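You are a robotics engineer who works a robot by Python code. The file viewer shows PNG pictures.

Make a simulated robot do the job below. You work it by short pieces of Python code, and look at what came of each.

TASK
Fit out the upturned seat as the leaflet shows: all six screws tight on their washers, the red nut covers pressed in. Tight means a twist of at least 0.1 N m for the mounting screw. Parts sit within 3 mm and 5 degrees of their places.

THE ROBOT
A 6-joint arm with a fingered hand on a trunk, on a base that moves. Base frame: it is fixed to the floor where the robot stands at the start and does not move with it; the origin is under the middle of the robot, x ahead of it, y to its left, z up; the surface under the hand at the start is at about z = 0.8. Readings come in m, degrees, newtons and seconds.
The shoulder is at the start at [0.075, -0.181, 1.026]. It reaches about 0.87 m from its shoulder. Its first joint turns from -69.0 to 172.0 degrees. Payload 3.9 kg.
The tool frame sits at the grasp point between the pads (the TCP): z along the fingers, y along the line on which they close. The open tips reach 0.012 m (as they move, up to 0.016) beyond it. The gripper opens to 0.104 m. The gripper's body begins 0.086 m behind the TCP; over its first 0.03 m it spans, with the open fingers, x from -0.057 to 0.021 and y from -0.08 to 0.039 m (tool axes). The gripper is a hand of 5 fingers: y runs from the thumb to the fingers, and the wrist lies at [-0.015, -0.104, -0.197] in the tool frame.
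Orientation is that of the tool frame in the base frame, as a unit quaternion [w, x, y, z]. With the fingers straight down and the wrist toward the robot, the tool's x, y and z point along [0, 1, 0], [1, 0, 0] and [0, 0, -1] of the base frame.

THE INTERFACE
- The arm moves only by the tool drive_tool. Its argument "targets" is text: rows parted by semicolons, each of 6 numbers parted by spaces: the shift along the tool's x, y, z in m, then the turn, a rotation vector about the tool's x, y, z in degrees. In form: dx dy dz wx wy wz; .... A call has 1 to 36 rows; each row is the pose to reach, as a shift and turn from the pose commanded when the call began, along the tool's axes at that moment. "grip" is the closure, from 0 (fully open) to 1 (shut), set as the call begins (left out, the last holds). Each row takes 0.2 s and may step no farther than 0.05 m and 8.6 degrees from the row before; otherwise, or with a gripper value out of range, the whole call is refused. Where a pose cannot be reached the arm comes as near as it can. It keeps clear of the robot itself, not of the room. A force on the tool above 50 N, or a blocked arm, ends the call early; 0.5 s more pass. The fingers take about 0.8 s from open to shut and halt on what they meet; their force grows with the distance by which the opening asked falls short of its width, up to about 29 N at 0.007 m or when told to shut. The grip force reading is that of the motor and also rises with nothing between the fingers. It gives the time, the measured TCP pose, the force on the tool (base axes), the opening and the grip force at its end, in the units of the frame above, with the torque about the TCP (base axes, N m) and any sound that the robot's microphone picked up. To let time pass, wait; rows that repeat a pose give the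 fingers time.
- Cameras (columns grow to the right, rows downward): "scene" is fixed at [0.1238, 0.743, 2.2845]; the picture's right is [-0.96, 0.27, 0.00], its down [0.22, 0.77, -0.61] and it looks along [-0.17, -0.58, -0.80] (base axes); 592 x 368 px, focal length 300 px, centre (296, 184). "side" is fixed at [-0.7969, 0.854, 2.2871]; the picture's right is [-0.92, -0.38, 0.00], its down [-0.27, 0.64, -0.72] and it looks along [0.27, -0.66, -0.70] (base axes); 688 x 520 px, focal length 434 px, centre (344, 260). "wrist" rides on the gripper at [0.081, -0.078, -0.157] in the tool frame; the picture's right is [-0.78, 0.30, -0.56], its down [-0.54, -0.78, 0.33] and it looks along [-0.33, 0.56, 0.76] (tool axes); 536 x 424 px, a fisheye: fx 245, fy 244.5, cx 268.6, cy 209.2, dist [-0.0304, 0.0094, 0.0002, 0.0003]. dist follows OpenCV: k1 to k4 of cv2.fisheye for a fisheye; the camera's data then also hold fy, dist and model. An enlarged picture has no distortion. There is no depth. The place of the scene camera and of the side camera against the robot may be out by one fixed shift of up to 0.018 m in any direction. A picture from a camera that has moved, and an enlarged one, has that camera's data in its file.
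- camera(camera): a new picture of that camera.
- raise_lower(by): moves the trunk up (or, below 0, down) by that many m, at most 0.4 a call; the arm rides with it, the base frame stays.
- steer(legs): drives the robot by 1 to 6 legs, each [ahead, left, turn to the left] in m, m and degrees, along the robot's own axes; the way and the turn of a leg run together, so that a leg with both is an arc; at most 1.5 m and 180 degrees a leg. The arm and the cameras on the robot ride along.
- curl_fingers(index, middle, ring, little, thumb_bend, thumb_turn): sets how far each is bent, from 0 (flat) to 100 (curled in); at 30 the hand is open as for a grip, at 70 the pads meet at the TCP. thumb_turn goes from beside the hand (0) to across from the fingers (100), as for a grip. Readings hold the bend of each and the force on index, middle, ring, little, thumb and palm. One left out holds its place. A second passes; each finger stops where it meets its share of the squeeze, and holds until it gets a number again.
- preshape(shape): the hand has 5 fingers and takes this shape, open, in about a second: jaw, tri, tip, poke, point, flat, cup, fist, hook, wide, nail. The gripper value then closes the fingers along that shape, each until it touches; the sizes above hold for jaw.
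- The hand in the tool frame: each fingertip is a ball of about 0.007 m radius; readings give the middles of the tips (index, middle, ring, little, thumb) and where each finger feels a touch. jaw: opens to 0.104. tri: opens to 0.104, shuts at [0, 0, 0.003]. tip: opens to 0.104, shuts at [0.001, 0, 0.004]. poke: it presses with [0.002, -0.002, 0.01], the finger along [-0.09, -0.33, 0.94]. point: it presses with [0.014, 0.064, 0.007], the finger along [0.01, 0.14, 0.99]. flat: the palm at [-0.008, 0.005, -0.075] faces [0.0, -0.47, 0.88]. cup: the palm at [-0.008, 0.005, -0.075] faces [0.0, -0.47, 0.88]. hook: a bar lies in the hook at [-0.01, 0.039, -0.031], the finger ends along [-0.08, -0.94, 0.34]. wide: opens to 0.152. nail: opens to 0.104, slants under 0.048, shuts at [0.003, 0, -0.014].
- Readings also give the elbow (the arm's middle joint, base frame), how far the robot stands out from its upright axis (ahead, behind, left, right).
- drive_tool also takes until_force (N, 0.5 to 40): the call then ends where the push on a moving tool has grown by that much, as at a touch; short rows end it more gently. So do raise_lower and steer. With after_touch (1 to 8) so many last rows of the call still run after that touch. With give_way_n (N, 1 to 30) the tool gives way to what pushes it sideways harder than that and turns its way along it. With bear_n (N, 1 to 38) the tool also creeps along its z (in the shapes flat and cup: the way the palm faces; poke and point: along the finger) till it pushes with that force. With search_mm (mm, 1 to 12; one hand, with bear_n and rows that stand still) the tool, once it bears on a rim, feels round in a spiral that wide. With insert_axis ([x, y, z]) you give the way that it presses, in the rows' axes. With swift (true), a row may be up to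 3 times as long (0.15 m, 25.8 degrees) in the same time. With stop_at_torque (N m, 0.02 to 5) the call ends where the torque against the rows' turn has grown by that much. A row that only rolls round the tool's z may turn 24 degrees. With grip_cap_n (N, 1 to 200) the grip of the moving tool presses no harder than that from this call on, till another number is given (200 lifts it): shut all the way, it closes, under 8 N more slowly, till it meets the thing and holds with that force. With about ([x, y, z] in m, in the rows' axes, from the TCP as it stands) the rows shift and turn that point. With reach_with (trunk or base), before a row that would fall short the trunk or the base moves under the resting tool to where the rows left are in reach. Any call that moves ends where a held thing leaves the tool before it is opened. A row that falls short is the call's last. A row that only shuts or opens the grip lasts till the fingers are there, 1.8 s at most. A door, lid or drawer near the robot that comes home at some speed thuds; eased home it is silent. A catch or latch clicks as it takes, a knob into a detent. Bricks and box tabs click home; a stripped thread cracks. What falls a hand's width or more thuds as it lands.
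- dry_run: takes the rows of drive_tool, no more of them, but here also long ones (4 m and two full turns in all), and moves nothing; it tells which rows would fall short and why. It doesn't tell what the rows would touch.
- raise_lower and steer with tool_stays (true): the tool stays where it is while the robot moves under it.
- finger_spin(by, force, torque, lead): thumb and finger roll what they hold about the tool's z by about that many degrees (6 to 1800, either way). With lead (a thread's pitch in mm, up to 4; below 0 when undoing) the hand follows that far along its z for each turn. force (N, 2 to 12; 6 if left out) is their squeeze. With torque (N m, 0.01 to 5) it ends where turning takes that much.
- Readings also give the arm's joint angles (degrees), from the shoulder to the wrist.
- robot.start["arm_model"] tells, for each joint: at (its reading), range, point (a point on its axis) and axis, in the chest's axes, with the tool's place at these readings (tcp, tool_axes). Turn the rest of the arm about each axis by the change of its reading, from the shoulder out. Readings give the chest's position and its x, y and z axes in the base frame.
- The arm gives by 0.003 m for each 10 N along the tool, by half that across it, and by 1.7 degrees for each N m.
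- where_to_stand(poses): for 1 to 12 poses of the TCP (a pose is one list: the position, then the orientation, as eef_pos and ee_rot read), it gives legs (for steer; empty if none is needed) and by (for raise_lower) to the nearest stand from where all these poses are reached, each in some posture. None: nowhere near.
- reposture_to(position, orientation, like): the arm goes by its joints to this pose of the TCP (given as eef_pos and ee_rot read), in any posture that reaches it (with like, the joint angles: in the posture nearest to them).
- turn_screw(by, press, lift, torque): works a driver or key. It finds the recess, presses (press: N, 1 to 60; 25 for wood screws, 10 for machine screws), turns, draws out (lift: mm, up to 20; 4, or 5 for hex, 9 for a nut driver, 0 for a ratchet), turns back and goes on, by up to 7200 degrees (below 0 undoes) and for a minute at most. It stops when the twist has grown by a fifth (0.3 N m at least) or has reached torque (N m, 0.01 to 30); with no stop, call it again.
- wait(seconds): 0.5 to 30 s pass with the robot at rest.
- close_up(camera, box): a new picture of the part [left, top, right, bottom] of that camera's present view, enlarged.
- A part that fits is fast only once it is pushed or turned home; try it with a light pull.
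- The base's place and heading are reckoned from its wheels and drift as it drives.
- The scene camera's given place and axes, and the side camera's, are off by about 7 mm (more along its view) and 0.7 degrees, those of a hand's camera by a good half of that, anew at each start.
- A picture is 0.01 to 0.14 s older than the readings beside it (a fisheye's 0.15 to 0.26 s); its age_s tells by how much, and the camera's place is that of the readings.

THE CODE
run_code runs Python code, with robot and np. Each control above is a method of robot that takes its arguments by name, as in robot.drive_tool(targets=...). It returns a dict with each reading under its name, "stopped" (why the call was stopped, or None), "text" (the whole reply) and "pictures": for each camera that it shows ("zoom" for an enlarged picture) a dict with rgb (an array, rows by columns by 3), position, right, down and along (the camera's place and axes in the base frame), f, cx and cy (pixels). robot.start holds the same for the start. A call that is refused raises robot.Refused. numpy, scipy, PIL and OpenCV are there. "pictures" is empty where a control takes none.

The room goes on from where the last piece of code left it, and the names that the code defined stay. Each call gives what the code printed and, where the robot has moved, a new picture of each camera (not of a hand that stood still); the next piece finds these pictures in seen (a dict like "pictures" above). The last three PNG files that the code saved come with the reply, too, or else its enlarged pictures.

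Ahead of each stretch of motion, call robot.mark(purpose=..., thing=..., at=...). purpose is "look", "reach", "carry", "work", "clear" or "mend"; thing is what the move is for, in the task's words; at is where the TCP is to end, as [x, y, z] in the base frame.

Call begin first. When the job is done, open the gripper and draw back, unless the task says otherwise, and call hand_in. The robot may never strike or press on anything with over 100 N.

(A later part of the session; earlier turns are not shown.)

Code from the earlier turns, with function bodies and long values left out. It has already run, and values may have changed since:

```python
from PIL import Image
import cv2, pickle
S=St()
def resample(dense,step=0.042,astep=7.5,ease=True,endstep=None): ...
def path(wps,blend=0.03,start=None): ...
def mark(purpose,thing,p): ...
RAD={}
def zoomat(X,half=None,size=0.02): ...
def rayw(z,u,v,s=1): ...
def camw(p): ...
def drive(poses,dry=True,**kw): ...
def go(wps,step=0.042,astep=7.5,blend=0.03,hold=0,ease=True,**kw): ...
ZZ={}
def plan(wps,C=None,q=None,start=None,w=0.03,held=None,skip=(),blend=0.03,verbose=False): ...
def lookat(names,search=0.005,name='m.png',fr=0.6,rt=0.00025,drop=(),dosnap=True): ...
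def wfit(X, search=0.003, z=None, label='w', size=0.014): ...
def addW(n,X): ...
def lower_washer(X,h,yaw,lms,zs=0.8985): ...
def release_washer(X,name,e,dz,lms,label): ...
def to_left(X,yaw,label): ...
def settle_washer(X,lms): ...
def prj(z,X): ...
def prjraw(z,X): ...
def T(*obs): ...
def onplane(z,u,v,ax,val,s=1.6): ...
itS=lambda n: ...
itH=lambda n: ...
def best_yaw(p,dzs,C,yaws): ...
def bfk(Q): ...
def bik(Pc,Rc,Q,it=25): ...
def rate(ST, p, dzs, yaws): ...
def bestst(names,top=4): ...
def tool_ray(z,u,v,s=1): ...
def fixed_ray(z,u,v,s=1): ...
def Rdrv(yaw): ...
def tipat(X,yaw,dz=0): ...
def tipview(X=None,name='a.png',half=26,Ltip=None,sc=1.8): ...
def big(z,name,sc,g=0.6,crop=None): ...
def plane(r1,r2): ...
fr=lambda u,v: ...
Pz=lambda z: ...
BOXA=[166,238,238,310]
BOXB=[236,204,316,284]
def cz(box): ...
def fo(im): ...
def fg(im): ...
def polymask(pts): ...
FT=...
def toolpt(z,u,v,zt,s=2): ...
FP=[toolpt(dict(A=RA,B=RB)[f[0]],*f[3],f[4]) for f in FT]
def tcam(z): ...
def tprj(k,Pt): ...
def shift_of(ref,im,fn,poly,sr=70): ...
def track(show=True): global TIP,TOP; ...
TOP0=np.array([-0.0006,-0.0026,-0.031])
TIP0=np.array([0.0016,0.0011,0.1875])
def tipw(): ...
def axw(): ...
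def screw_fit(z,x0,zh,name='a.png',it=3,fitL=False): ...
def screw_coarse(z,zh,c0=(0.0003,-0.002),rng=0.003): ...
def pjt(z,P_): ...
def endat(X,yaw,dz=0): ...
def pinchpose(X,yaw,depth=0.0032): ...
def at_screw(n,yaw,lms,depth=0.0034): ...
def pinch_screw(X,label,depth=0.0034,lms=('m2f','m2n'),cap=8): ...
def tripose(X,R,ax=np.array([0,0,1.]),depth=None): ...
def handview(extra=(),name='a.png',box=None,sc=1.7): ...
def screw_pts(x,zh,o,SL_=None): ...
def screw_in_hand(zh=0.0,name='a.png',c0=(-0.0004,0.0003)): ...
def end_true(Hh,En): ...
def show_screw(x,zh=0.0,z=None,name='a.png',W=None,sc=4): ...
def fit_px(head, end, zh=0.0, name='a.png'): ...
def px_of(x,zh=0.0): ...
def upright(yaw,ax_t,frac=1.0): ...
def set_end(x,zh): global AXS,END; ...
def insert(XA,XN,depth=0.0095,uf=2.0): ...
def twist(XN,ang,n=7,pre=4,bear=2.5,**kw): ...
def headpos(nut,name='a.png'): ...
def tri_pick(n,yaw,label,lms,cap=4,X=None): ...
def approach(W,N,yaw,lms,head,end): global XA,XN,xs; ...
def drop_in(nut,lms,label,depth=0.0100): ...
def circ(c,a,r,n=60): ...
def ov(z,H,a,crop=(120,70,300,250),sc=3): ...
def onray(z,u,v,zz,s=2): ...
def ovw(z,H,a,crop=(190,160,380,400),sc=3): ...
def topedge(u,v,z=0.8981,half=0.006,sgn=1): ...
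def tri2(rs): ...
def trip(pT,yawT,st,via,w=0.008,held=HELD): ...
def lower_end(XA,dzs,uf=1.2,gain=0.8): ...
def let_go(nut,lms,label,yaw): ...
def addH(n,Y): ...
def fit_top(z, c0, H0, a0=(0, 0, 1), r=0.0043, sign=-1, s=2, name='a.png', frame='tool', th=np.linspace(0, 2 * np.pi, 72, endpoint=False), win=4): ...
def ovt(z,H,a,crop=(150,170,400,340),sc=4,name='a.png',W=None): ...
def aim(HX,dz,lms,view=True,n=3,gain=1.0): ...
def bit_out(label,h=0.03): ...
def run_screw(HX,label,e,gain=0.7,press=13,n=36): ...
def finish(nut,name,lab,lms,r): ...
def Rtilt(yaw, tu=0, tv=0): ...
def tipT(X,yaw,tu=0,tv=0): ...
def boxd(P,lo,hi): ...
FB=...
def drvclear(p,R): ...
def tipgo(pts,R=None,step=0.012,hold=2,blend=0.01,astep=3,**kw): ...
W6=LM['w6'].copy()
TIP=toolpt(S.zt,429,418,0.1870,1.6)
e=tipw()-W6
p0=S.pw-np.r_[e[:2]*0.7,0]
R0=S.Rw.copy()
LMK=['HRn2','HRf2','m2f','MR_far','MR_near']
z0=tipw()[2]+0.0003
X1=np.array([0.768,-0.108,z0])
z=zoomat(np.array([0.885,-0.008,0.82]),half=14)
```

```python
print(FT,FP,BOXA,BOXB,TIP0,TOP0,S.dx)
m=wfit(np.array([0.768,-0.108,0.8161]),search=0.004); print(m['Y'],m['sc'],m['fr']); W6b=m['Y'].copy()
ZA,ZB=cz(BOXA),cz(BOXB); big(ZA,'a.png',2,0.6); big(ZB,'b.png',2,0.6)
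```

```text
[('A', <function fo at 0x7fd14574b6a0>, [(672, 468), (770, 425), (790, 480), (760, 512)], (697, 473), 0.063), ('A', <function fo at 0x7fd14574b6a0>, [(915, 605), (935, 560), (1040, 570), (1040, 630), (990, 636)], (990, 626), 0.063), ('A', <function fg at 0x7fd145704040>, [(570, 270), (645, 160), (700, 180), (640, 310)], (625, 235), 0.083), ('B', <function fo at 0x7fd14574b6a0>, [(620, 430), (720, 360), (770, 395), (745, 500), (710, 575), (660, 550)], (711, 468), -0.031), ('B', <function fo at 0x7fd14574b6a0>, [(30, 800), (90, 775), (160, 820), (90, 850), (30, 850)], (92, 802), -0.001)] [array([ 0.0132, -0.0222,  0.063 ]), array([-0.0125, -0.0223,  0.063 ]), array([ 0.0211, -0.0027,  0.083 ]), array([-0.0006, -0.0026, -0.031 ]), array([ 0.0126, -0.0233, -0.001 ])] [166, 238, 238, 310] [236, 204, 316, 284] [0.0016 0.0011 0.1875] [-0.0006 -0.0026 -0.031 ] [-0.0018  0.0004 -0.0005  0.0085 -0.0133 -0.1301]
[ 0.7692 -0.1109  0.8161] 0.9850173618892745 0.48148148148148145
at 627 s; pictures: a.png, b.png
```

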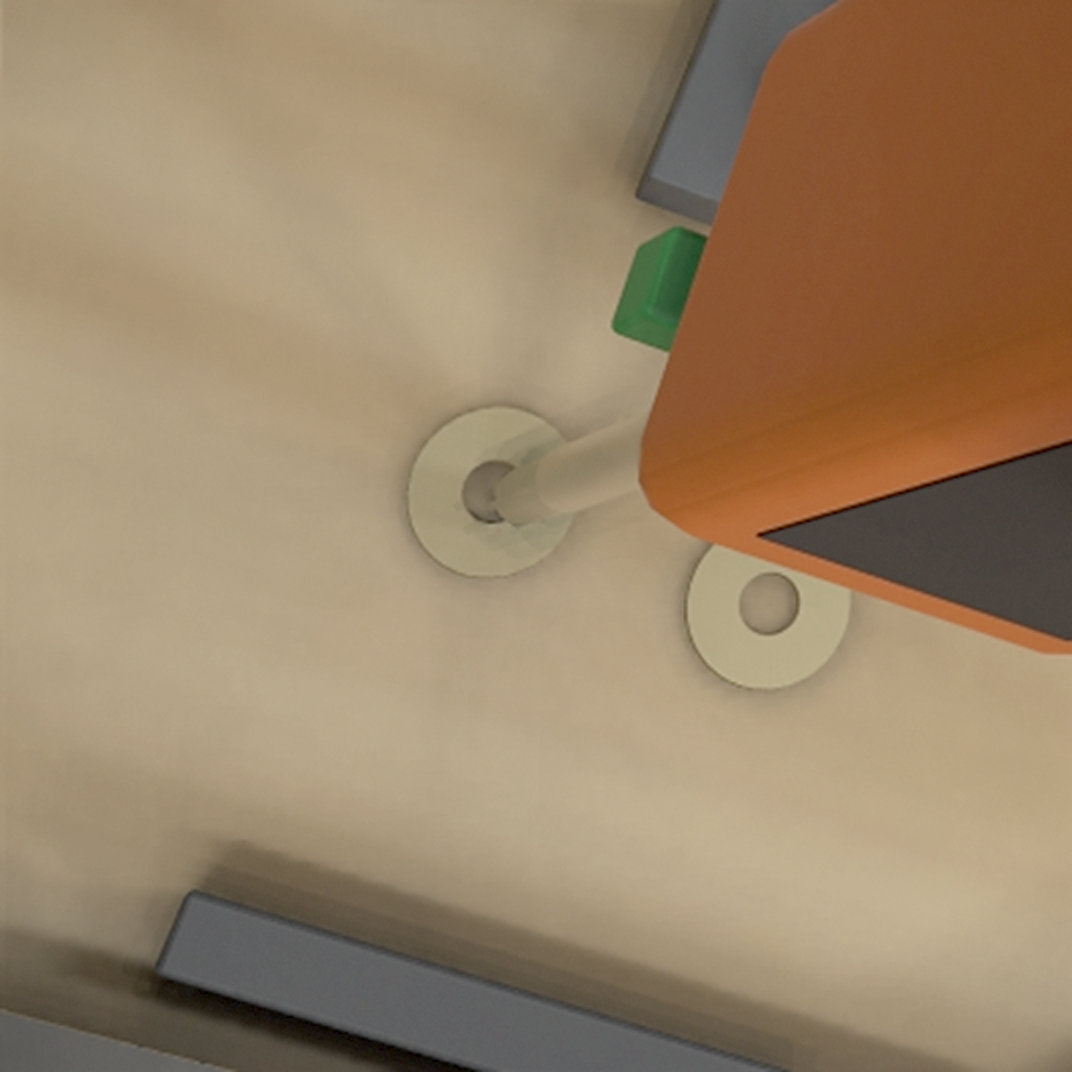

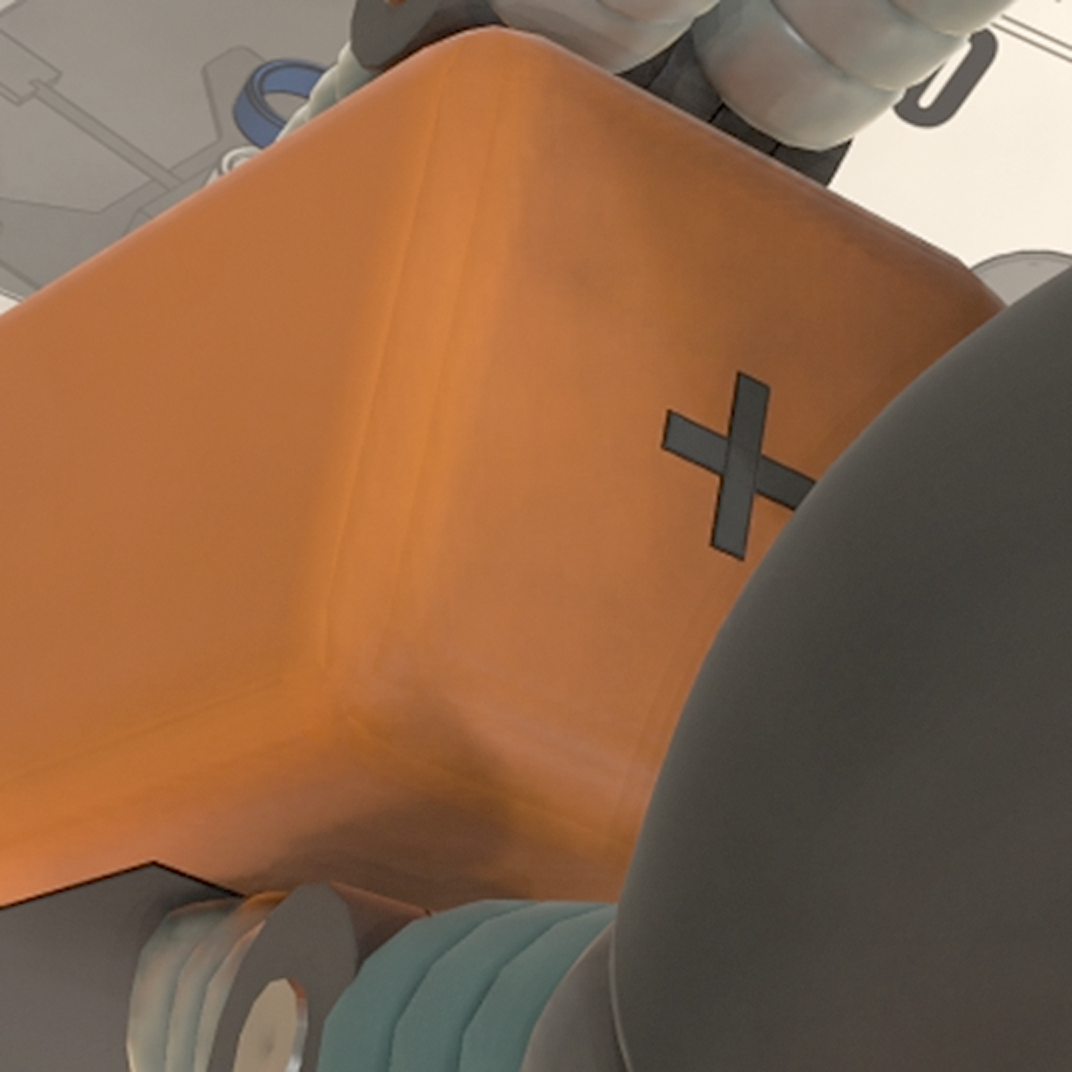

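```python
TIPn=toolpt(ZA,497,499,0.1870,2); print(TIPn*1000)
BOXA=[176,240,248,312]; RA=cz(BOXA); RB=ZB; TC=dict(A=tcam(RA),B=tcam(RB))
def remap(px):  # pixel of old ZA (x2) -> pixel in the new RA (x2)
    P_=toolpt(ZA,px[0],px[1],0.07,2); return tuple(int(round(a)) for a in (pjt(RA,P_)[0]+.5)*2-.5)
sh=lambda L,d:[(a+d[0],b+d[1]) for a,b in L]
FT=[('A',fo,[remap(p) for p in [(732,530),(830,487),(850,542),(820,570)]],remap((757,535)),0.063),
    ('A',fo,[remap(p) for p in [(975,625),(995,580),(1100,590),(1100,650),(1050,658)]],remap((1047,651)),0.063),
    ('A',fg,[remap(p) for p in [(600,330),(665,215),(720,235),(675,370)]],remap((660,295)),0.083),
    ('B',fo,sh([(620,430),(720,360),(770,395),(745,500),(710,575),(660,550)],(29,0)),(740,467),-0.031),
    ('B',fo,sh([(30,800),(90,775),(160,820),(90,840),(30,850)],(61,60)),(153,862),-0.001)]
FP=[toolpt(dict(A=RA,B=RB)[f[0]],f[3][0],f[3][1],f[4],2) for f in FT]; print(np.array(FP).round(4))
TIP0=TIPn.copy(); TOP0=FP[3].copy(); track()
v=cv2.resize(np.clip(255*(RA['rgb']/255.)**0.6,0,255).astype('uint8'),None,fx=2,fy=2,interpolation=cv2.INTER_CUBIC)
for f in FT[:3]: cv2.polylines(v,[np.array(f[2])],True,(255,255,0))
Image.fromarray(v).save('a.png')
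print(type(S.zlost2),type(ZZ['lost']),camw(S.zlost2)[0],camw(ZZ['lost'])[0],camw(S.zl)[0])
big(S.zlost2,'b.png',2,0.5); big(ZZ['lost'],'c.png',2,0.5)
```

```text
[ -4.0053   0.1162 187.    ]
[[ 0.0071 -0.024   0.063 ]
 [-0.0176 -0.0219  0.063 ]
 [ 0.0163 -0.0054  0.083 ]
 [-0.0023 -0.0015 -0.031 ]
 [ 0.008  -0.0245 -0.001 ]]
driver shift mm [ 0.01 -0.01 -0.01] rot deg [-0. -0. -0.] TIP [ -4.01   0.12 186.99] res px 0.04 fit [0.003, 0.004, 0.002, 0.002, 0.005]
Traceback (most recent call last):
  File "code306", line 16, in <module>
    print(type(S.zlost2),type(ZZ['lost']),camw(S.zlost2)[0],camw(ZZ['lost'])[0],camw(S.zl)[0])
                                                            ~~~~^^^^^^^^^^^^
  File "code30", line 34, in camw
    o,Rc=camnom(p); A,t=Tow(S.T[p['stand']]); d=VIEWS[p['view']].get('dv',np.zeros(6)) if 'view' in p else np.zeros(6)
         ~~~~~~^^^
  File "code18", line 13, in camnom
    Rc=np.c_[p['right'],p['down'],p['along']]; u,s,vt=np.linalg.svd(Rc); return np.array(p['position'],float),u@vt
             ~^^^^^^^^^
TypeError: list indices must be integers or slices, not str
at 627 s; pictures: a.png
```

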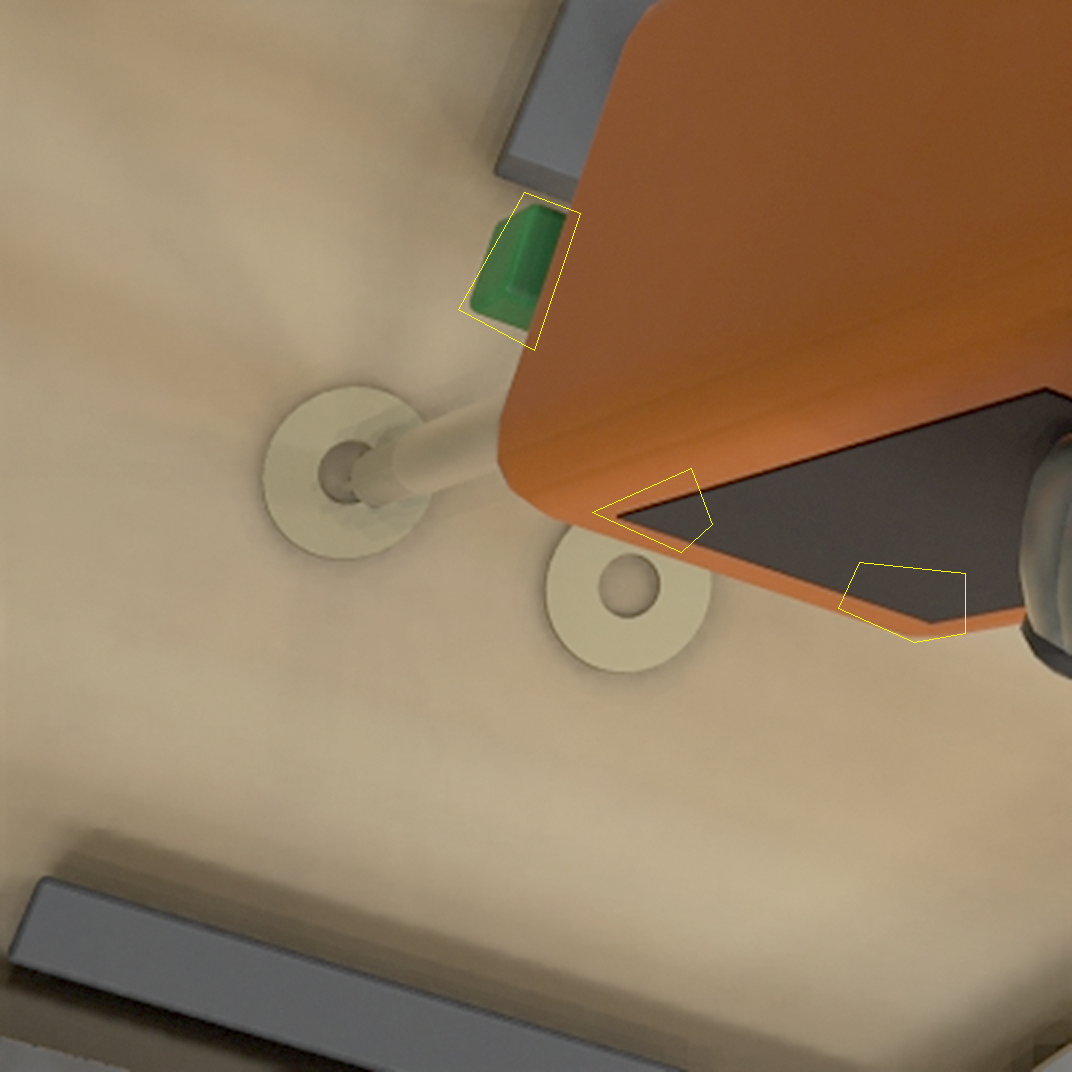

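```python
FP[1]=toolpt(RA,932,622,0.063,2); track()
z=S.zl; print('cam',camw(z)[0])
for px in [(540,225),(418,425),(378,485),(180,800)]:
    o,d=rayw(z,*px,2); print('seat tangent',onray(z,*px,0.8145).round(4),'dv/dz %.3f'%(d[1]/d[2]))
for px in [(876,0),(548,552),(1071,770)]: print('block top',onray(z,*px,0.8851).round(4))
for px in [(567,930),(915,1071)]: print('block foot',onray(z,*px,0.8145).round(4))
print('head rim centre',onray(z,522,508,0.8201),'shank',onray(z,398,455,0.8182))
for i,zz in enumerate([S.zlost2]+list(ZZ['lost'])):
    zz=zz if isinstance(zz,dict) else zz[0]
    try: print(i,camw(zz)[0]); 
    except Exception as ex: print(i,type(zz),ex)
big(S.zlost2,'b.png',2,0.5)
def lie(Hc,ang):
    # Hc: centre of the head's top face (u,v); ang: heading of the shank (deg from +u)
    a=np.array([np.cos(np.radians(ang))*0.985,np.sin(np.radians(ang))*0.985,-0.171]); return np.array([Hc[0],Hc[1],0.8145+0.0057]),a
def ovl(z,H,a,name='a.png',sc=2,g=0.5,extra_=()):
    v=cv2.resize(np.clip(255*(z['rgb']/255.)**g,0,255).astype('uint8'),None,fx=sc,fy=sc,interpolation=cv2.INTER_CUBIC)
    for c,r,col in((H,0.0043,(0,255,0)),(H+a*0.0011,0.0056,(255,255,0)),(H+a*0.0044,0.0056,(0,255,255)),(H+a*0.0195,0.003,(255,0,255))):
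        for p in circ(c,a,r,30): q=(prj(z,p)+.5)*sc-.5; cv2.circle(v,(int(round(q[0])),int(round(q[1]))),1,col,-1)
    for P_,c in extra_: q=(prj(z,P_)+.5)*sc-.5; cv2.drawMarker(v,(int(round(q[0])),int(round(q[1]))),c,cv2.MARKER_CROSS,12)
    Image.fromarray(v).save(name)
ovl(z,*lie((0.889,-0.0075),90))
```

```text
driver shift mm [-0.01  0.01  0.02] rot deg [ 0.    0.   -0.01] TIP [ -4.01   0.12 187.02] res px 0.09 fit [0.003, 0.005, 0.002, 0.003, 0.005]
cam [ 0.718  -0.0956  1.1708]
seat tangent [0.9188 0.0099 0.8145] dv/dz -0.296
seat tangent [0.8945 0.0095 0.8145] dv/dz -0.295
seat tangent [0.8874 0.0097 0.8145] dv/dz -0.295
seat tangent [0.8524 0.0095 0.8145] dv/dz -0.295
block top [ 0.9102 -0.023   0.8851]
block top [ 0.8541 -0.0234  0.8851]
block top [ 0.8543 -0.0628  0.8851]
block foot [ 0.8545 -0.023   0.8145]
block foot [ 0.8544 -0.0544  0.8145]
head rim centre [ 0.8881 -0.0032  0.8201] shank [0.8891 0.0085 0.8182]
0 [ 0.7392 -0.0435  1.3044]
1 [ 0.7854 -0.0375  1.1534]
at 627 s; pictures: b.png, a.png
```

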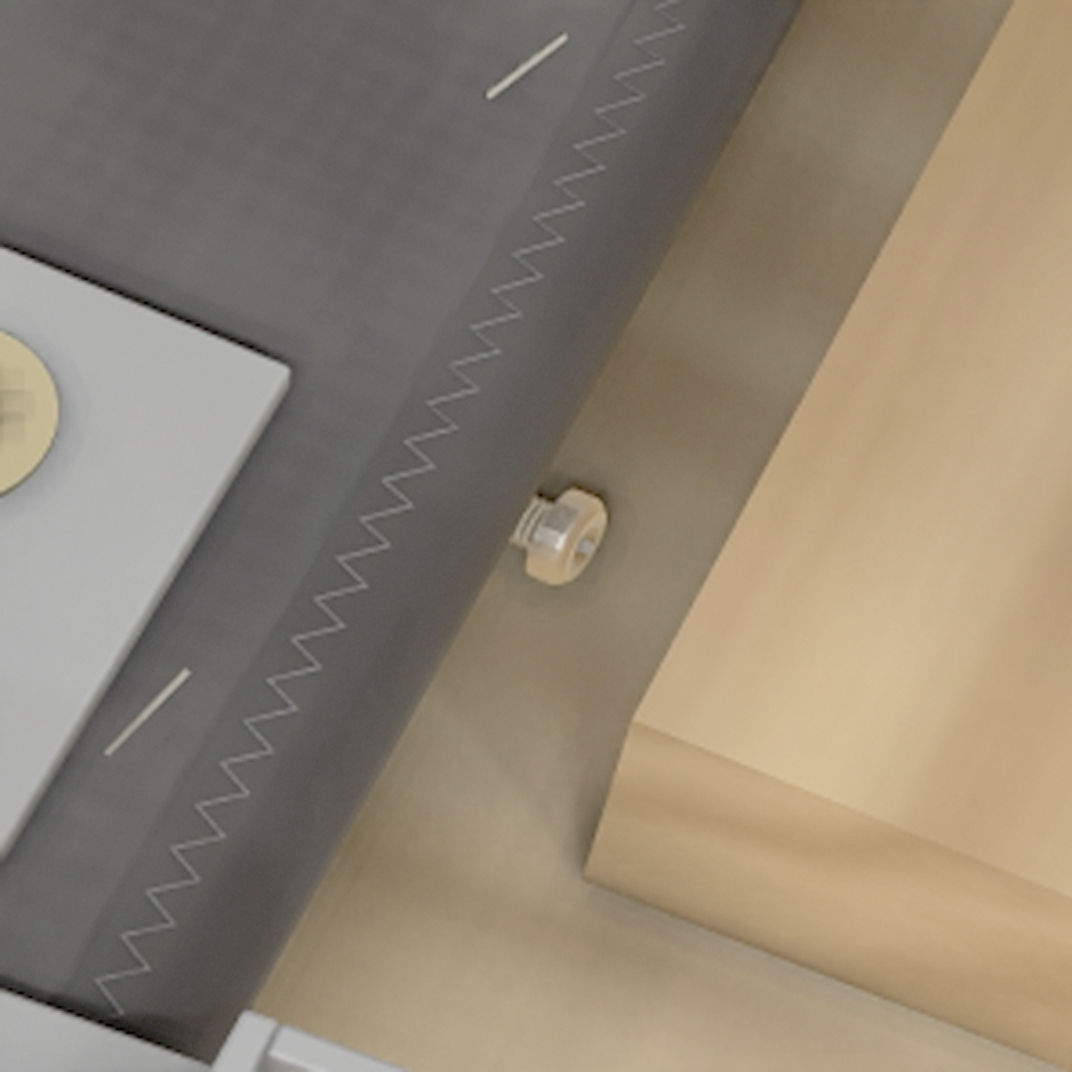

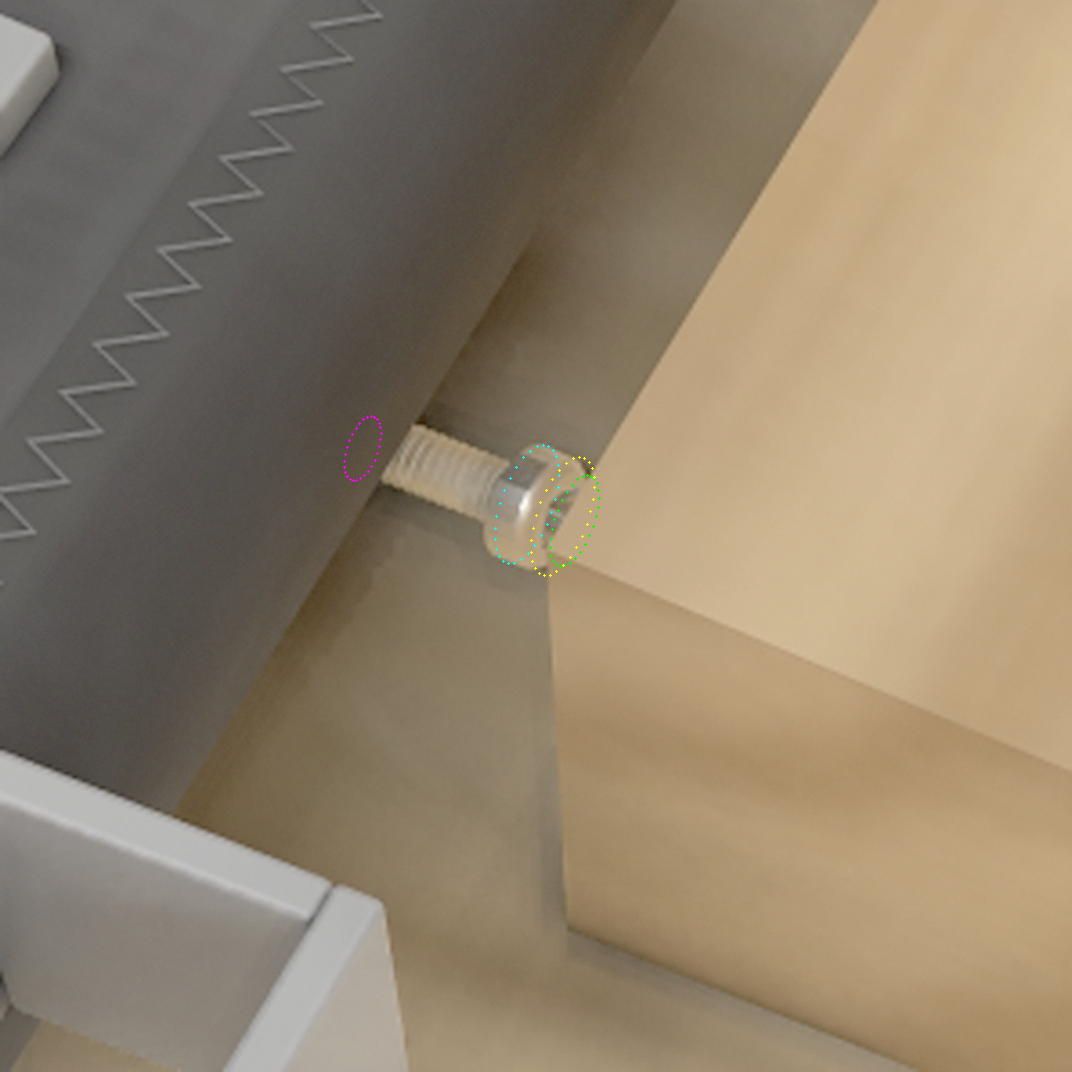

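```python
for px in [(800,0),(545,480),(500,560),(260,1005)]:
    o,d=rayw(S.zlost2,*px,2); print('seat tangent',onray(S.zlost2,*px,0.8145).round(4),'dv/dz %.3f'%(d[1]/d[2]))
FB['block']=((0.854,-0.093,0.8),(1.03,-0.023,0.8851)); FB['seat']=((0.55,-0.002,0.853),(0.99,0.4,0.894))
wps=[(S.pw+[0,0,0.012],S.Rw),tipT([0.80,-0.07,0.834],-5,4,-12),tipT([0.836,-0.032,0.834],-5,4,-13),tipT([0.845,-0.005,0.833],-5,1,-14)]
w2=[tipT([0.889,-0.003,0.832],-5,0,-15),tipT([0.889,0.003,0.8235],-5,0,-18)]
print(plan(wps+w2,w=0.015,skip=('driver',),blend=0.008))
for p,R in resample(path(wps+w2,0.008,(S.pw,S.Rw)),0.012): print((p+R@TIP).round(3),drvclear(p,R))
```

```text
seat tangent [0.9656 0.0028 0.8145] dv/dz -0.094
seat tangent [0.896  0.0013 0.8145] dv/dz -0.091
seat tangent [0.8852 0.0013 0.8145] dv/dz -0.092
seat tangent [0.8297 0.0005 0.8145] dv/dz -0.090
n 7 margin 38 err 0.0001 elbow_z 1.13 maxdq 11 det -28..-19 q [ 49.  31.   0.  49.  32. -64.  12.]
    leaf 0.031(hand7@6), ydrv 0.042(hand3@6), tubeR 0.084(tip@3), wall 0.092(hand7@6)
[ 0.769 -0.112  0.821] block 77.7(nose) tube 68.7(bar) tab 90.4(bar) seat 109.0(bar) cov 26.1(shaft)
[ 0.773 -0.106  0.828] block 74.6(nose) tube 63.2(bar) tab 87.7(bar) seat 103.2(shaft) cov 22.3(shaft)
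[ 0.78  -0.096  0.83 ] block 66.2(nose) tube 54.2(bar) tab 80.0(bar) seat 93.6(shaft) cov 18.8(shaft)
[ 0.787 -0.087  0.831] block 58.7(nose) tube 45.3(bar) tab 72.5(bar) seat 84.1(shaft) cov 21.1(shaft)
[ 0.794 -0.077  0.833] block 52.4(shaft) tube 36.6(bar) tab 65.2(shaft) seat 74.5(shaft) cov 28.2(shaft)
[ 0.802 -0.068  0.834] block 44.9(shaft) tube 28.1(bar) tab 56.0(shaft) seat 65.2(shaft) cov 37.2(shaft)
[ 0.81  -0.059  0.834] block 36.5(shaft) tube 21.0(bar) tab 47.4(shaft) seat 56.4(shaft) cov 45.9(shaft)
[ 0.819 -0.05   0.834] block 28.1(shaft) tube 17.9(bar) tab 40.1(shaft) seat 47.8(shaft) cov 54.6(shaft)
[ 0.827 -0.041  0.834] block 19.7(shaft) tube 18.2(nose) tab 35.2(shaft) seat 39.1(shaft) cov 63.2(shaft)
[ 0.835 -0.031  0.834] block 11.9(shaft) tube 18.3(nose) tab 32.8(shaft) seat 29.5(shaft) cov 72.8(shaft)
[ 0.841 -0.018  0.833] block 7.7(shaft) tube 17.8(nose) tab 29.9(shaft) seat 17.0(shaft) cov 85.4(shaft)
[ 0.848 -0.006  0.833] block 2.7(shaft) tube 22.9(nose) tab 32.8(nose) seat 5.3(shaft) cov 97.6(shaft)
[ 0.861 -0.004  0.833] block 1.7(shaft) tube 35.2(nose) tab 42.6(nose) seat 3.8(shaft) cov 100.4(bar)
[ 0.874 -0.004  0.832] block 1.9(shaft) tube 47.4(nose) tab 53.3(nose) seat 3.4(shaft) cov 103.2(bar)
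[ 0.886 -0.003  0.831] block 2.3(shaft) tube 58.0(body) tab 64.0(nose) seat 3.0(shaft) cov 106.4(bar)
[0.889 0.001 0.826] block 2.3(shaft) tube 58.0(body) tab 64.7(nose) seat 1.4(shaft) cov 102.4(bar)
[0.889 0.003 0.824] block 2.2(shaft) tube 57.1(body) tab 64.0(nose) seat 1.1(shaft) cov 100.0(bar)
at 627 s; pictures: none, as the robot has not moved
```

```python
wps=[(S.pw+[0,0,0.012],S.Rw),tipT([0.80,-0.07,0.834],-5,4,-12),tipT([0.834,-0.032,0.834],-5,3,-13),tipT([0.842,-0.004,0.833],-5,0,-13)]
mark('mend','lost screw',tipT([0.889,0.003,0.8235],-5,0,-18)[0])
r=go(wps,step=0.025,blend=0.012,hold=2)
def tv(X=None,half=30,sc=2,scr=None,name='a.png'):
    z=zoomat(tipw() if X is None else np.array(X),half=half); S.zt=z; a=axw()
    ex=[(tipw(),(255,0,0)),(tipw()-a*0.02,(255,128,0))]
    ovl(z,*(scr or SCR),name=name,sc=sc,extra_=ex)
SCR=lie((0.8887,-0.0064),90)
lookat(LMK); track(); print('tip',tipw(),axw().round(3),drvclear(S.pw,S.Rw)); tv([0.865,-0.004,0.826])
```

```text
t 629.3 stopped: None | tcp [ 0.8422 -0.042   1.0153] yaw -4.6 z [-0.01   0.236 -0.972] F [0.5, 0.7, -4.4] T [-0.01, -0.01, 0.01] w 0.0294 gf 28.8 ff [12.9, 14.4, 0.0, 0.0, 27.4, 0.1] q [ 35.  32.   0.  76.  28. -75.  23.] 
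   > mean force: [0.07, 0.47, -3.47]
   > touch: [[0.0085, 0.0178, 0.0049], [-0.0086, 0.0204, 0.0044], -, -, [-0.0024, -0.0226, 0.0027]]
HRn2 [ 1.  -0.4] r4.36 f1.00 | HRf2 [ 1.4 -0.1] r4.35 f0.88 | m2f [ 1.5 -1. ] r3.63 f0.79 | MR_far [1.4 0.3] r3.57 f1.00 | MR_near [ 0.8 -0.2] r3.58 f0.79 | 
used ['HRn2', 'HRf2', 'm2f', 'MR_far', 'MR_near'] | cmd [ 0.8435 -0.0437  1.0158]
dc [-0.07  6.61  1.89  4.82  6.4   1.84] sd [0.44 0.37 0.88 0.99 0.81 1.24] rms mm 0.06 tips [1.4 0.3 1.3] T [-0.1 -3.9 -0.   0.   0.  14. ]
 view 186 dv [-0.75  0.26 -0.77  0.36  1.17 -1.28] rms 0.01 5
tool [ 0.8427 -0.0423  1.0153] yaw -4.65 z [-0.0082  0.2363 -0.9716] vs reading mm [ 0.6 -0.4  0.1]
driver shift mm [0.12 0.06 0.2 ] rot deg [ 0.12 -0.35  0.63] TIP [ -5.02  -0.26 187.17] res px 0.9 fit [0.01, 0.011, 0.011, 0.014, 0.019]
tip [ 0.8405 -0.0029  0.8323] [-0.004  0.222 -0.975] block 11.9(shaft) tube 13.9(nose) tab 25.1(nose) seat 2.1(shaft) cov 100.3(shaft)
at 629 s; pictures: scene, wrist, side, m.png, a.png
```

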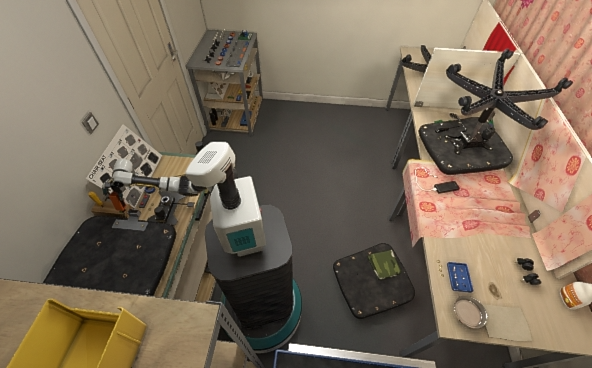

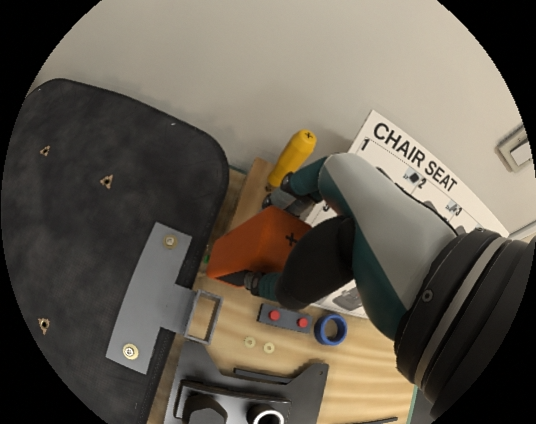

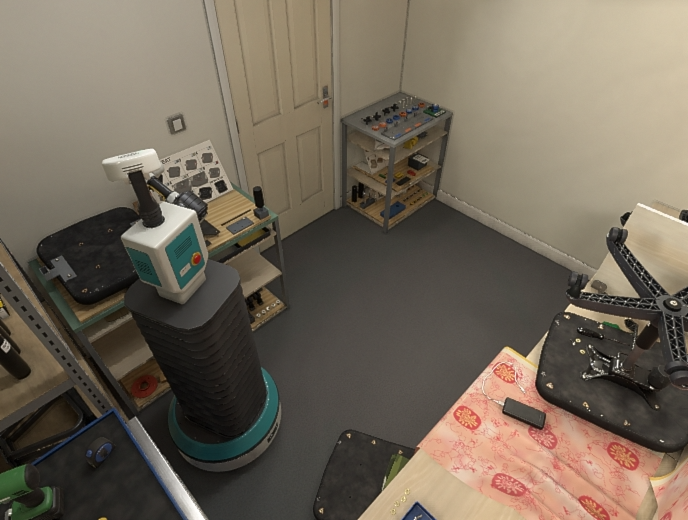

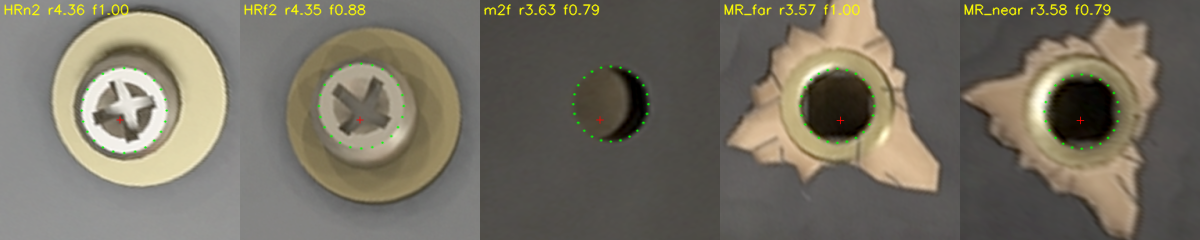

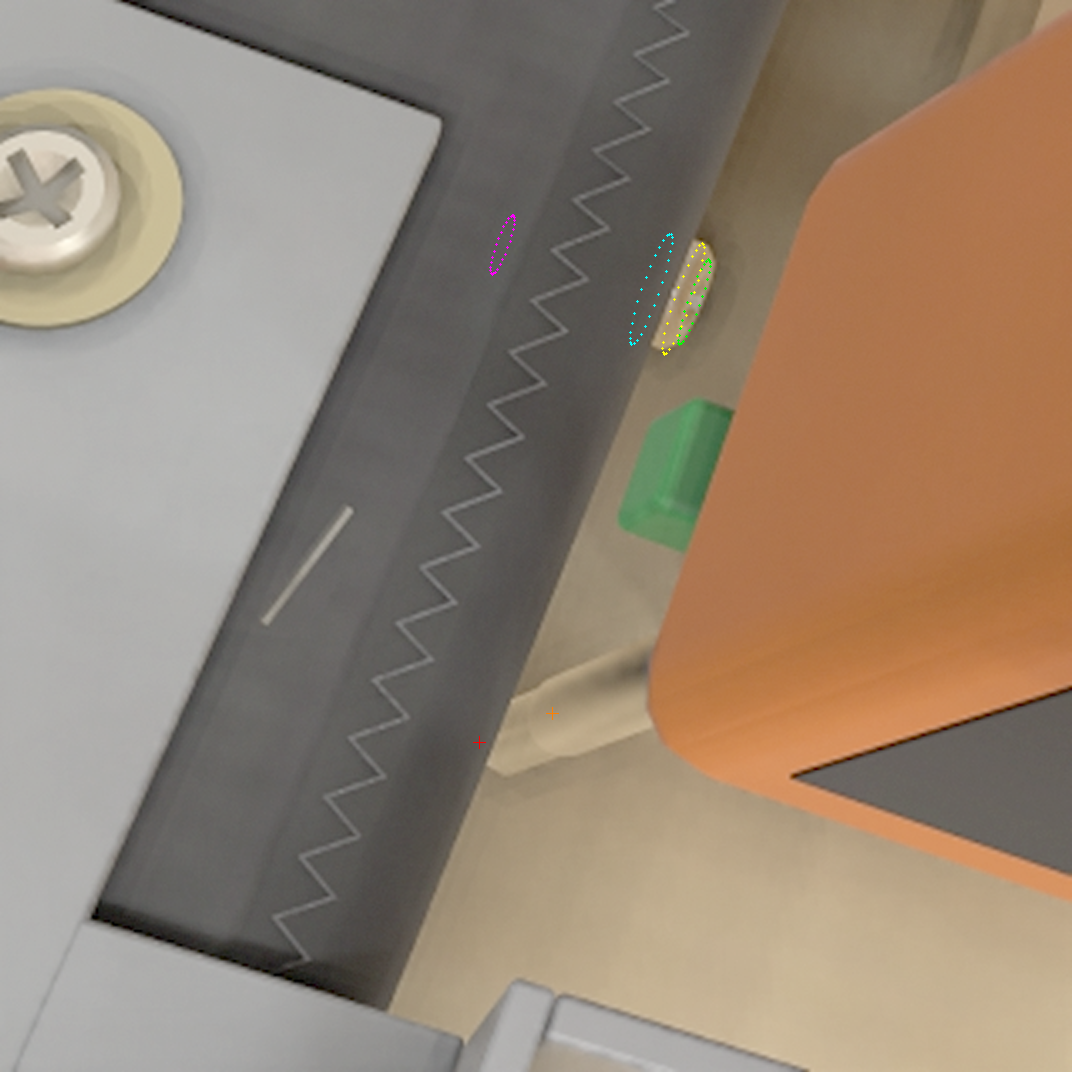

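```python
wps=[tipT([0.85,-0.0025,0.832],-5,0,-14),tipT([0.8887,0.0008,0.8285],-5,0,-17)]
r=go(wps,step=0.010,blend=0.004,hold=1,until_force=2.5)
lookat(LMK); track(); print('tip',tipw(),axw().round(3),drvclear(S.pw,S.Rw)); tv(half=16)
```

```text
t 631.8 stopped: None | tcp [ 0.8892 -0.0509  1.0077] yaw -4.7 z [-0.007  0.306 -0.952] F [-0.2, -1.0, -2.9] T [-0.05, 0.03, 0.02] w 0.0294 gf 28.8 ff [13.0, 14.4, 0.0, 0.1, 27.4, 0.1] q [ 47.  31.   0.  54.  31. -67.  14.] 
   > touch: [[0.008, 0.0172, 0.0049], [-0.0093, 0.0193, 0.0051], -, -, [-0.0033, -0.0225, 0.0035]]
HRn2 [1.2 1.5] r4.42 f0.99 | HRf2 [1.9 1.6] r4.36 f0.90 | m2f [2.2 2.5] r3.62 f0.96 | MR_far [2.2 2.9] r3.60 f0.97 | 
used ['HRn2', 'HRf2', 'm2f', 'MR_far'] | cmd [ 0.8901 -0.0518  1.0082]
dc [-0.08  6.61  1.95  4.72  6.51  1.94] sd [0.44 0.37 0.88 0.99 0.81 1.23] rms mm 0.06 tips [1.4 0.3 1.3] T [-0.2 -4.  -0.   0.   0.  14. ]
 view 187 dv [-1.02  0.61 -0.65 -7.15  1.87 -0.65] rms 0.04 4
tool [ 0.8888 -0.0524  1.0066] yaw -4.70 z [-0.0071  0.2996 -0.954 ] vs reading mm [-0.4 -1.6 -1.1]
driver shift mm [0.08 0.12 0.38] rot deg [ 0.17 -0.71  0.69] TIP [ -6.24  -0.4  187.31] res px 0.64 fit [0.016, 0.02, 0.013, 0.029, 0.023]
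tip [ 0.8865 -0.0022  0.826 ] [-0.005  0.28  -0.96 ] block -0.1(shaft) tube 56.7(body) tab 63.0(nose) seat 4.4(shaft) cov 100.9(bar)
at 632 s; pictures: scene, wrist, side, m.png, a.png
```

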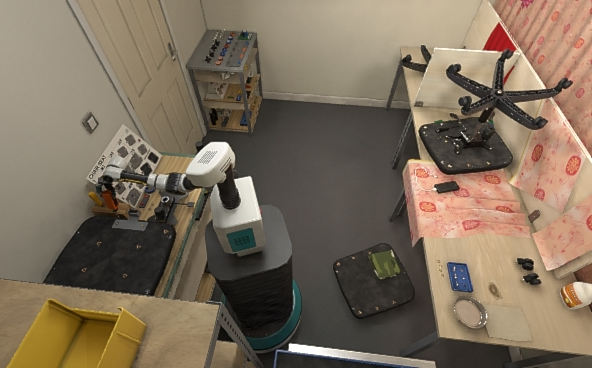

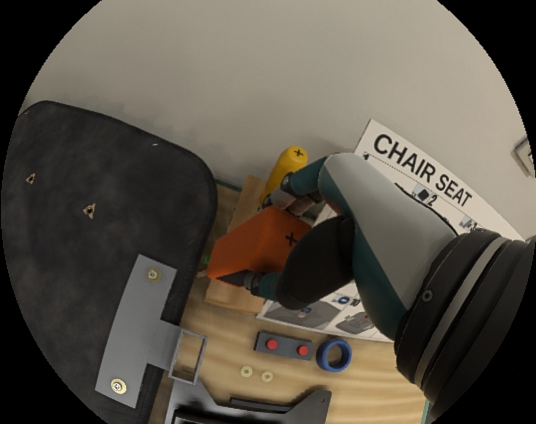

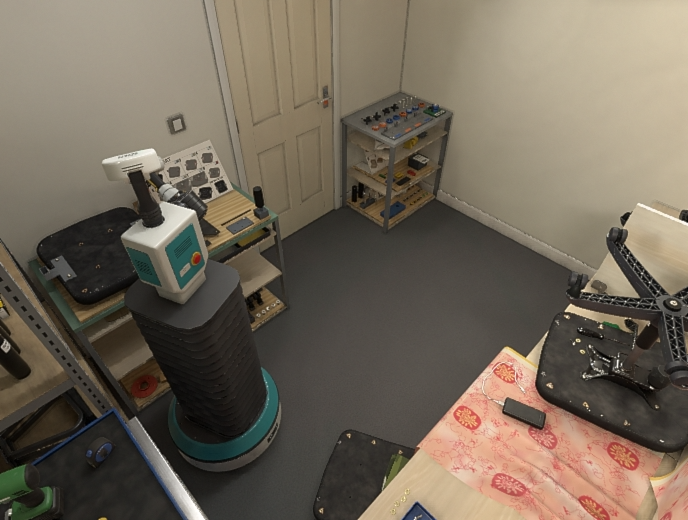

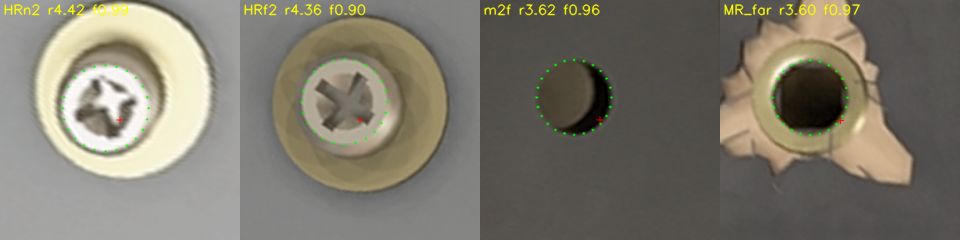

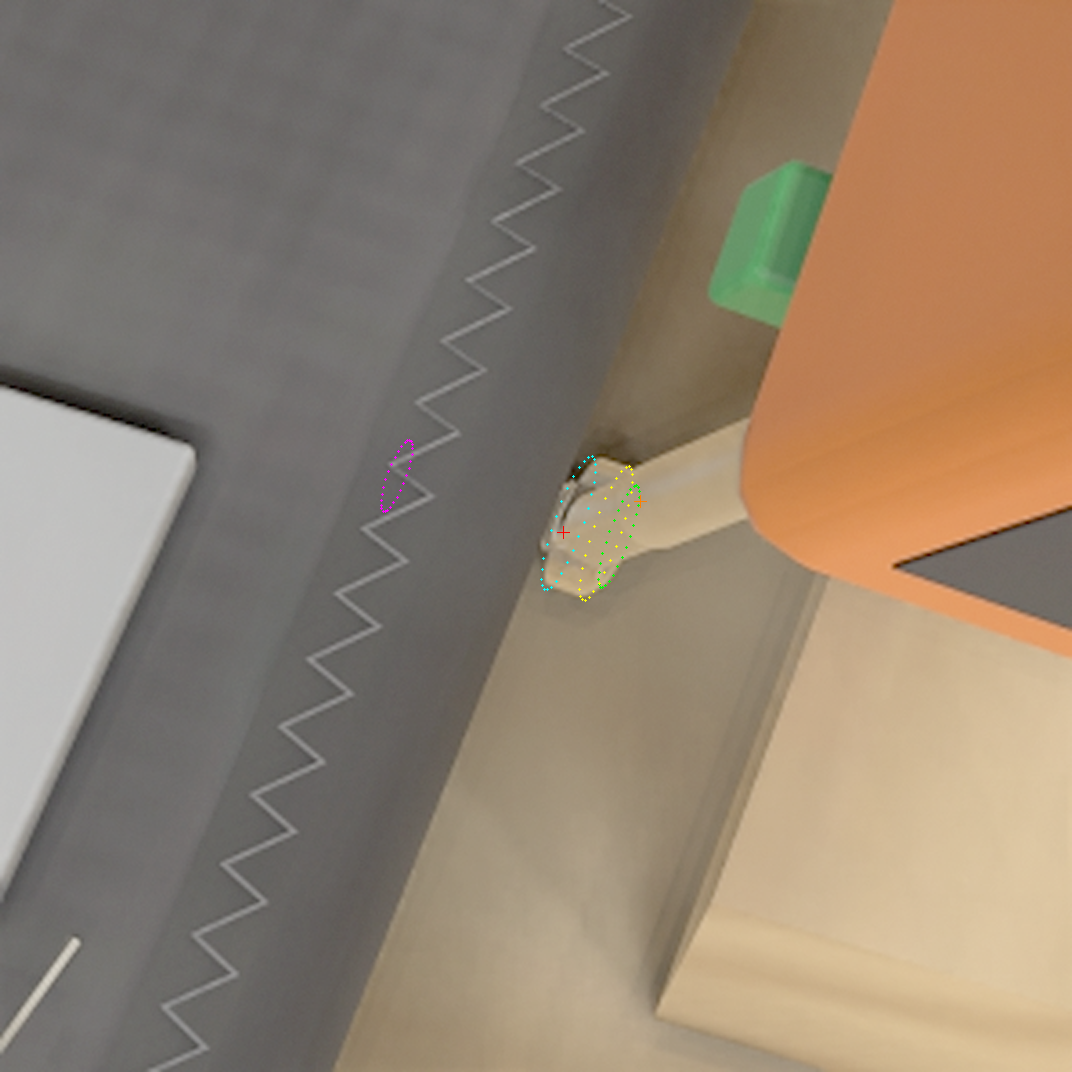

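```python
lookat(LMK); track(); print('tip',tipw(),axw().round(3),drvclear(S.pw,S.Rw)); tv(half=8,sc=2)
im=S.zt['rgb'][200:340,220:380].astype('f4'); lo,hi=np.percentile(im,2),np.percentile(im,99.5); Image.fromarray(cv2.resize(np.clip(255*(im-lo)/(hi-lo),0,255).astype('uint8'),None,fx=6,fy=6,interpolation=cv2.INTER_CUBIC)).save('b.png')
```

```text
HRn2 [1.1 1.5] r4.44 f0.99 | HRf2 [1.7 1.6] r4.36 f0.90 | m2f [2.1 2.5] r3.62 f0.93 | MR_far [2.  2.9] r3.60 f0.97 | 
used ['HRn2', 'HRf2', 'm2f', 'MR_far'] | cmd [ 0.8888 -0.0524  1.0066]
dc [-0.09  6.61  2.    4.63  6.6   2.03] sd [0.44 0.37 0.87 0.98 0.8  1.23] rms mm 0.06 tips [1.4 0.3 1.3] T [-0.3 -4.  -0.  -0.   0.  14. ]
 view 188 dv [-0.87  0.53 -0.61 -6.89  2.03 -0.61] rms 0.04 4
tool [ 0.8889 -0.0525  1.0066] yaw -4.70 z [-0.0073  0.2998 -0.954 ] vs reading mm [-0.3 -1.6 -1. ]
driver shift mm [0.08 0.12 0.38] rot deg [ 0.17 -0.71  0.69] TIP [ -6.25  -0.4  187.31] res px 0.64 fit [0.017, 0.02, 0.013, 0.029, 0.023]
tip [ 0.8865 -0.0022  0.826 ] [-0.005  0.28  -0.96 ] block -0.1(shaft) tube 56.8(body) tab 63.1(nose) seat 4.4(shaft) cov 100.9(bar)
at 632 s; pictures: m.png, a.png, b.png
```

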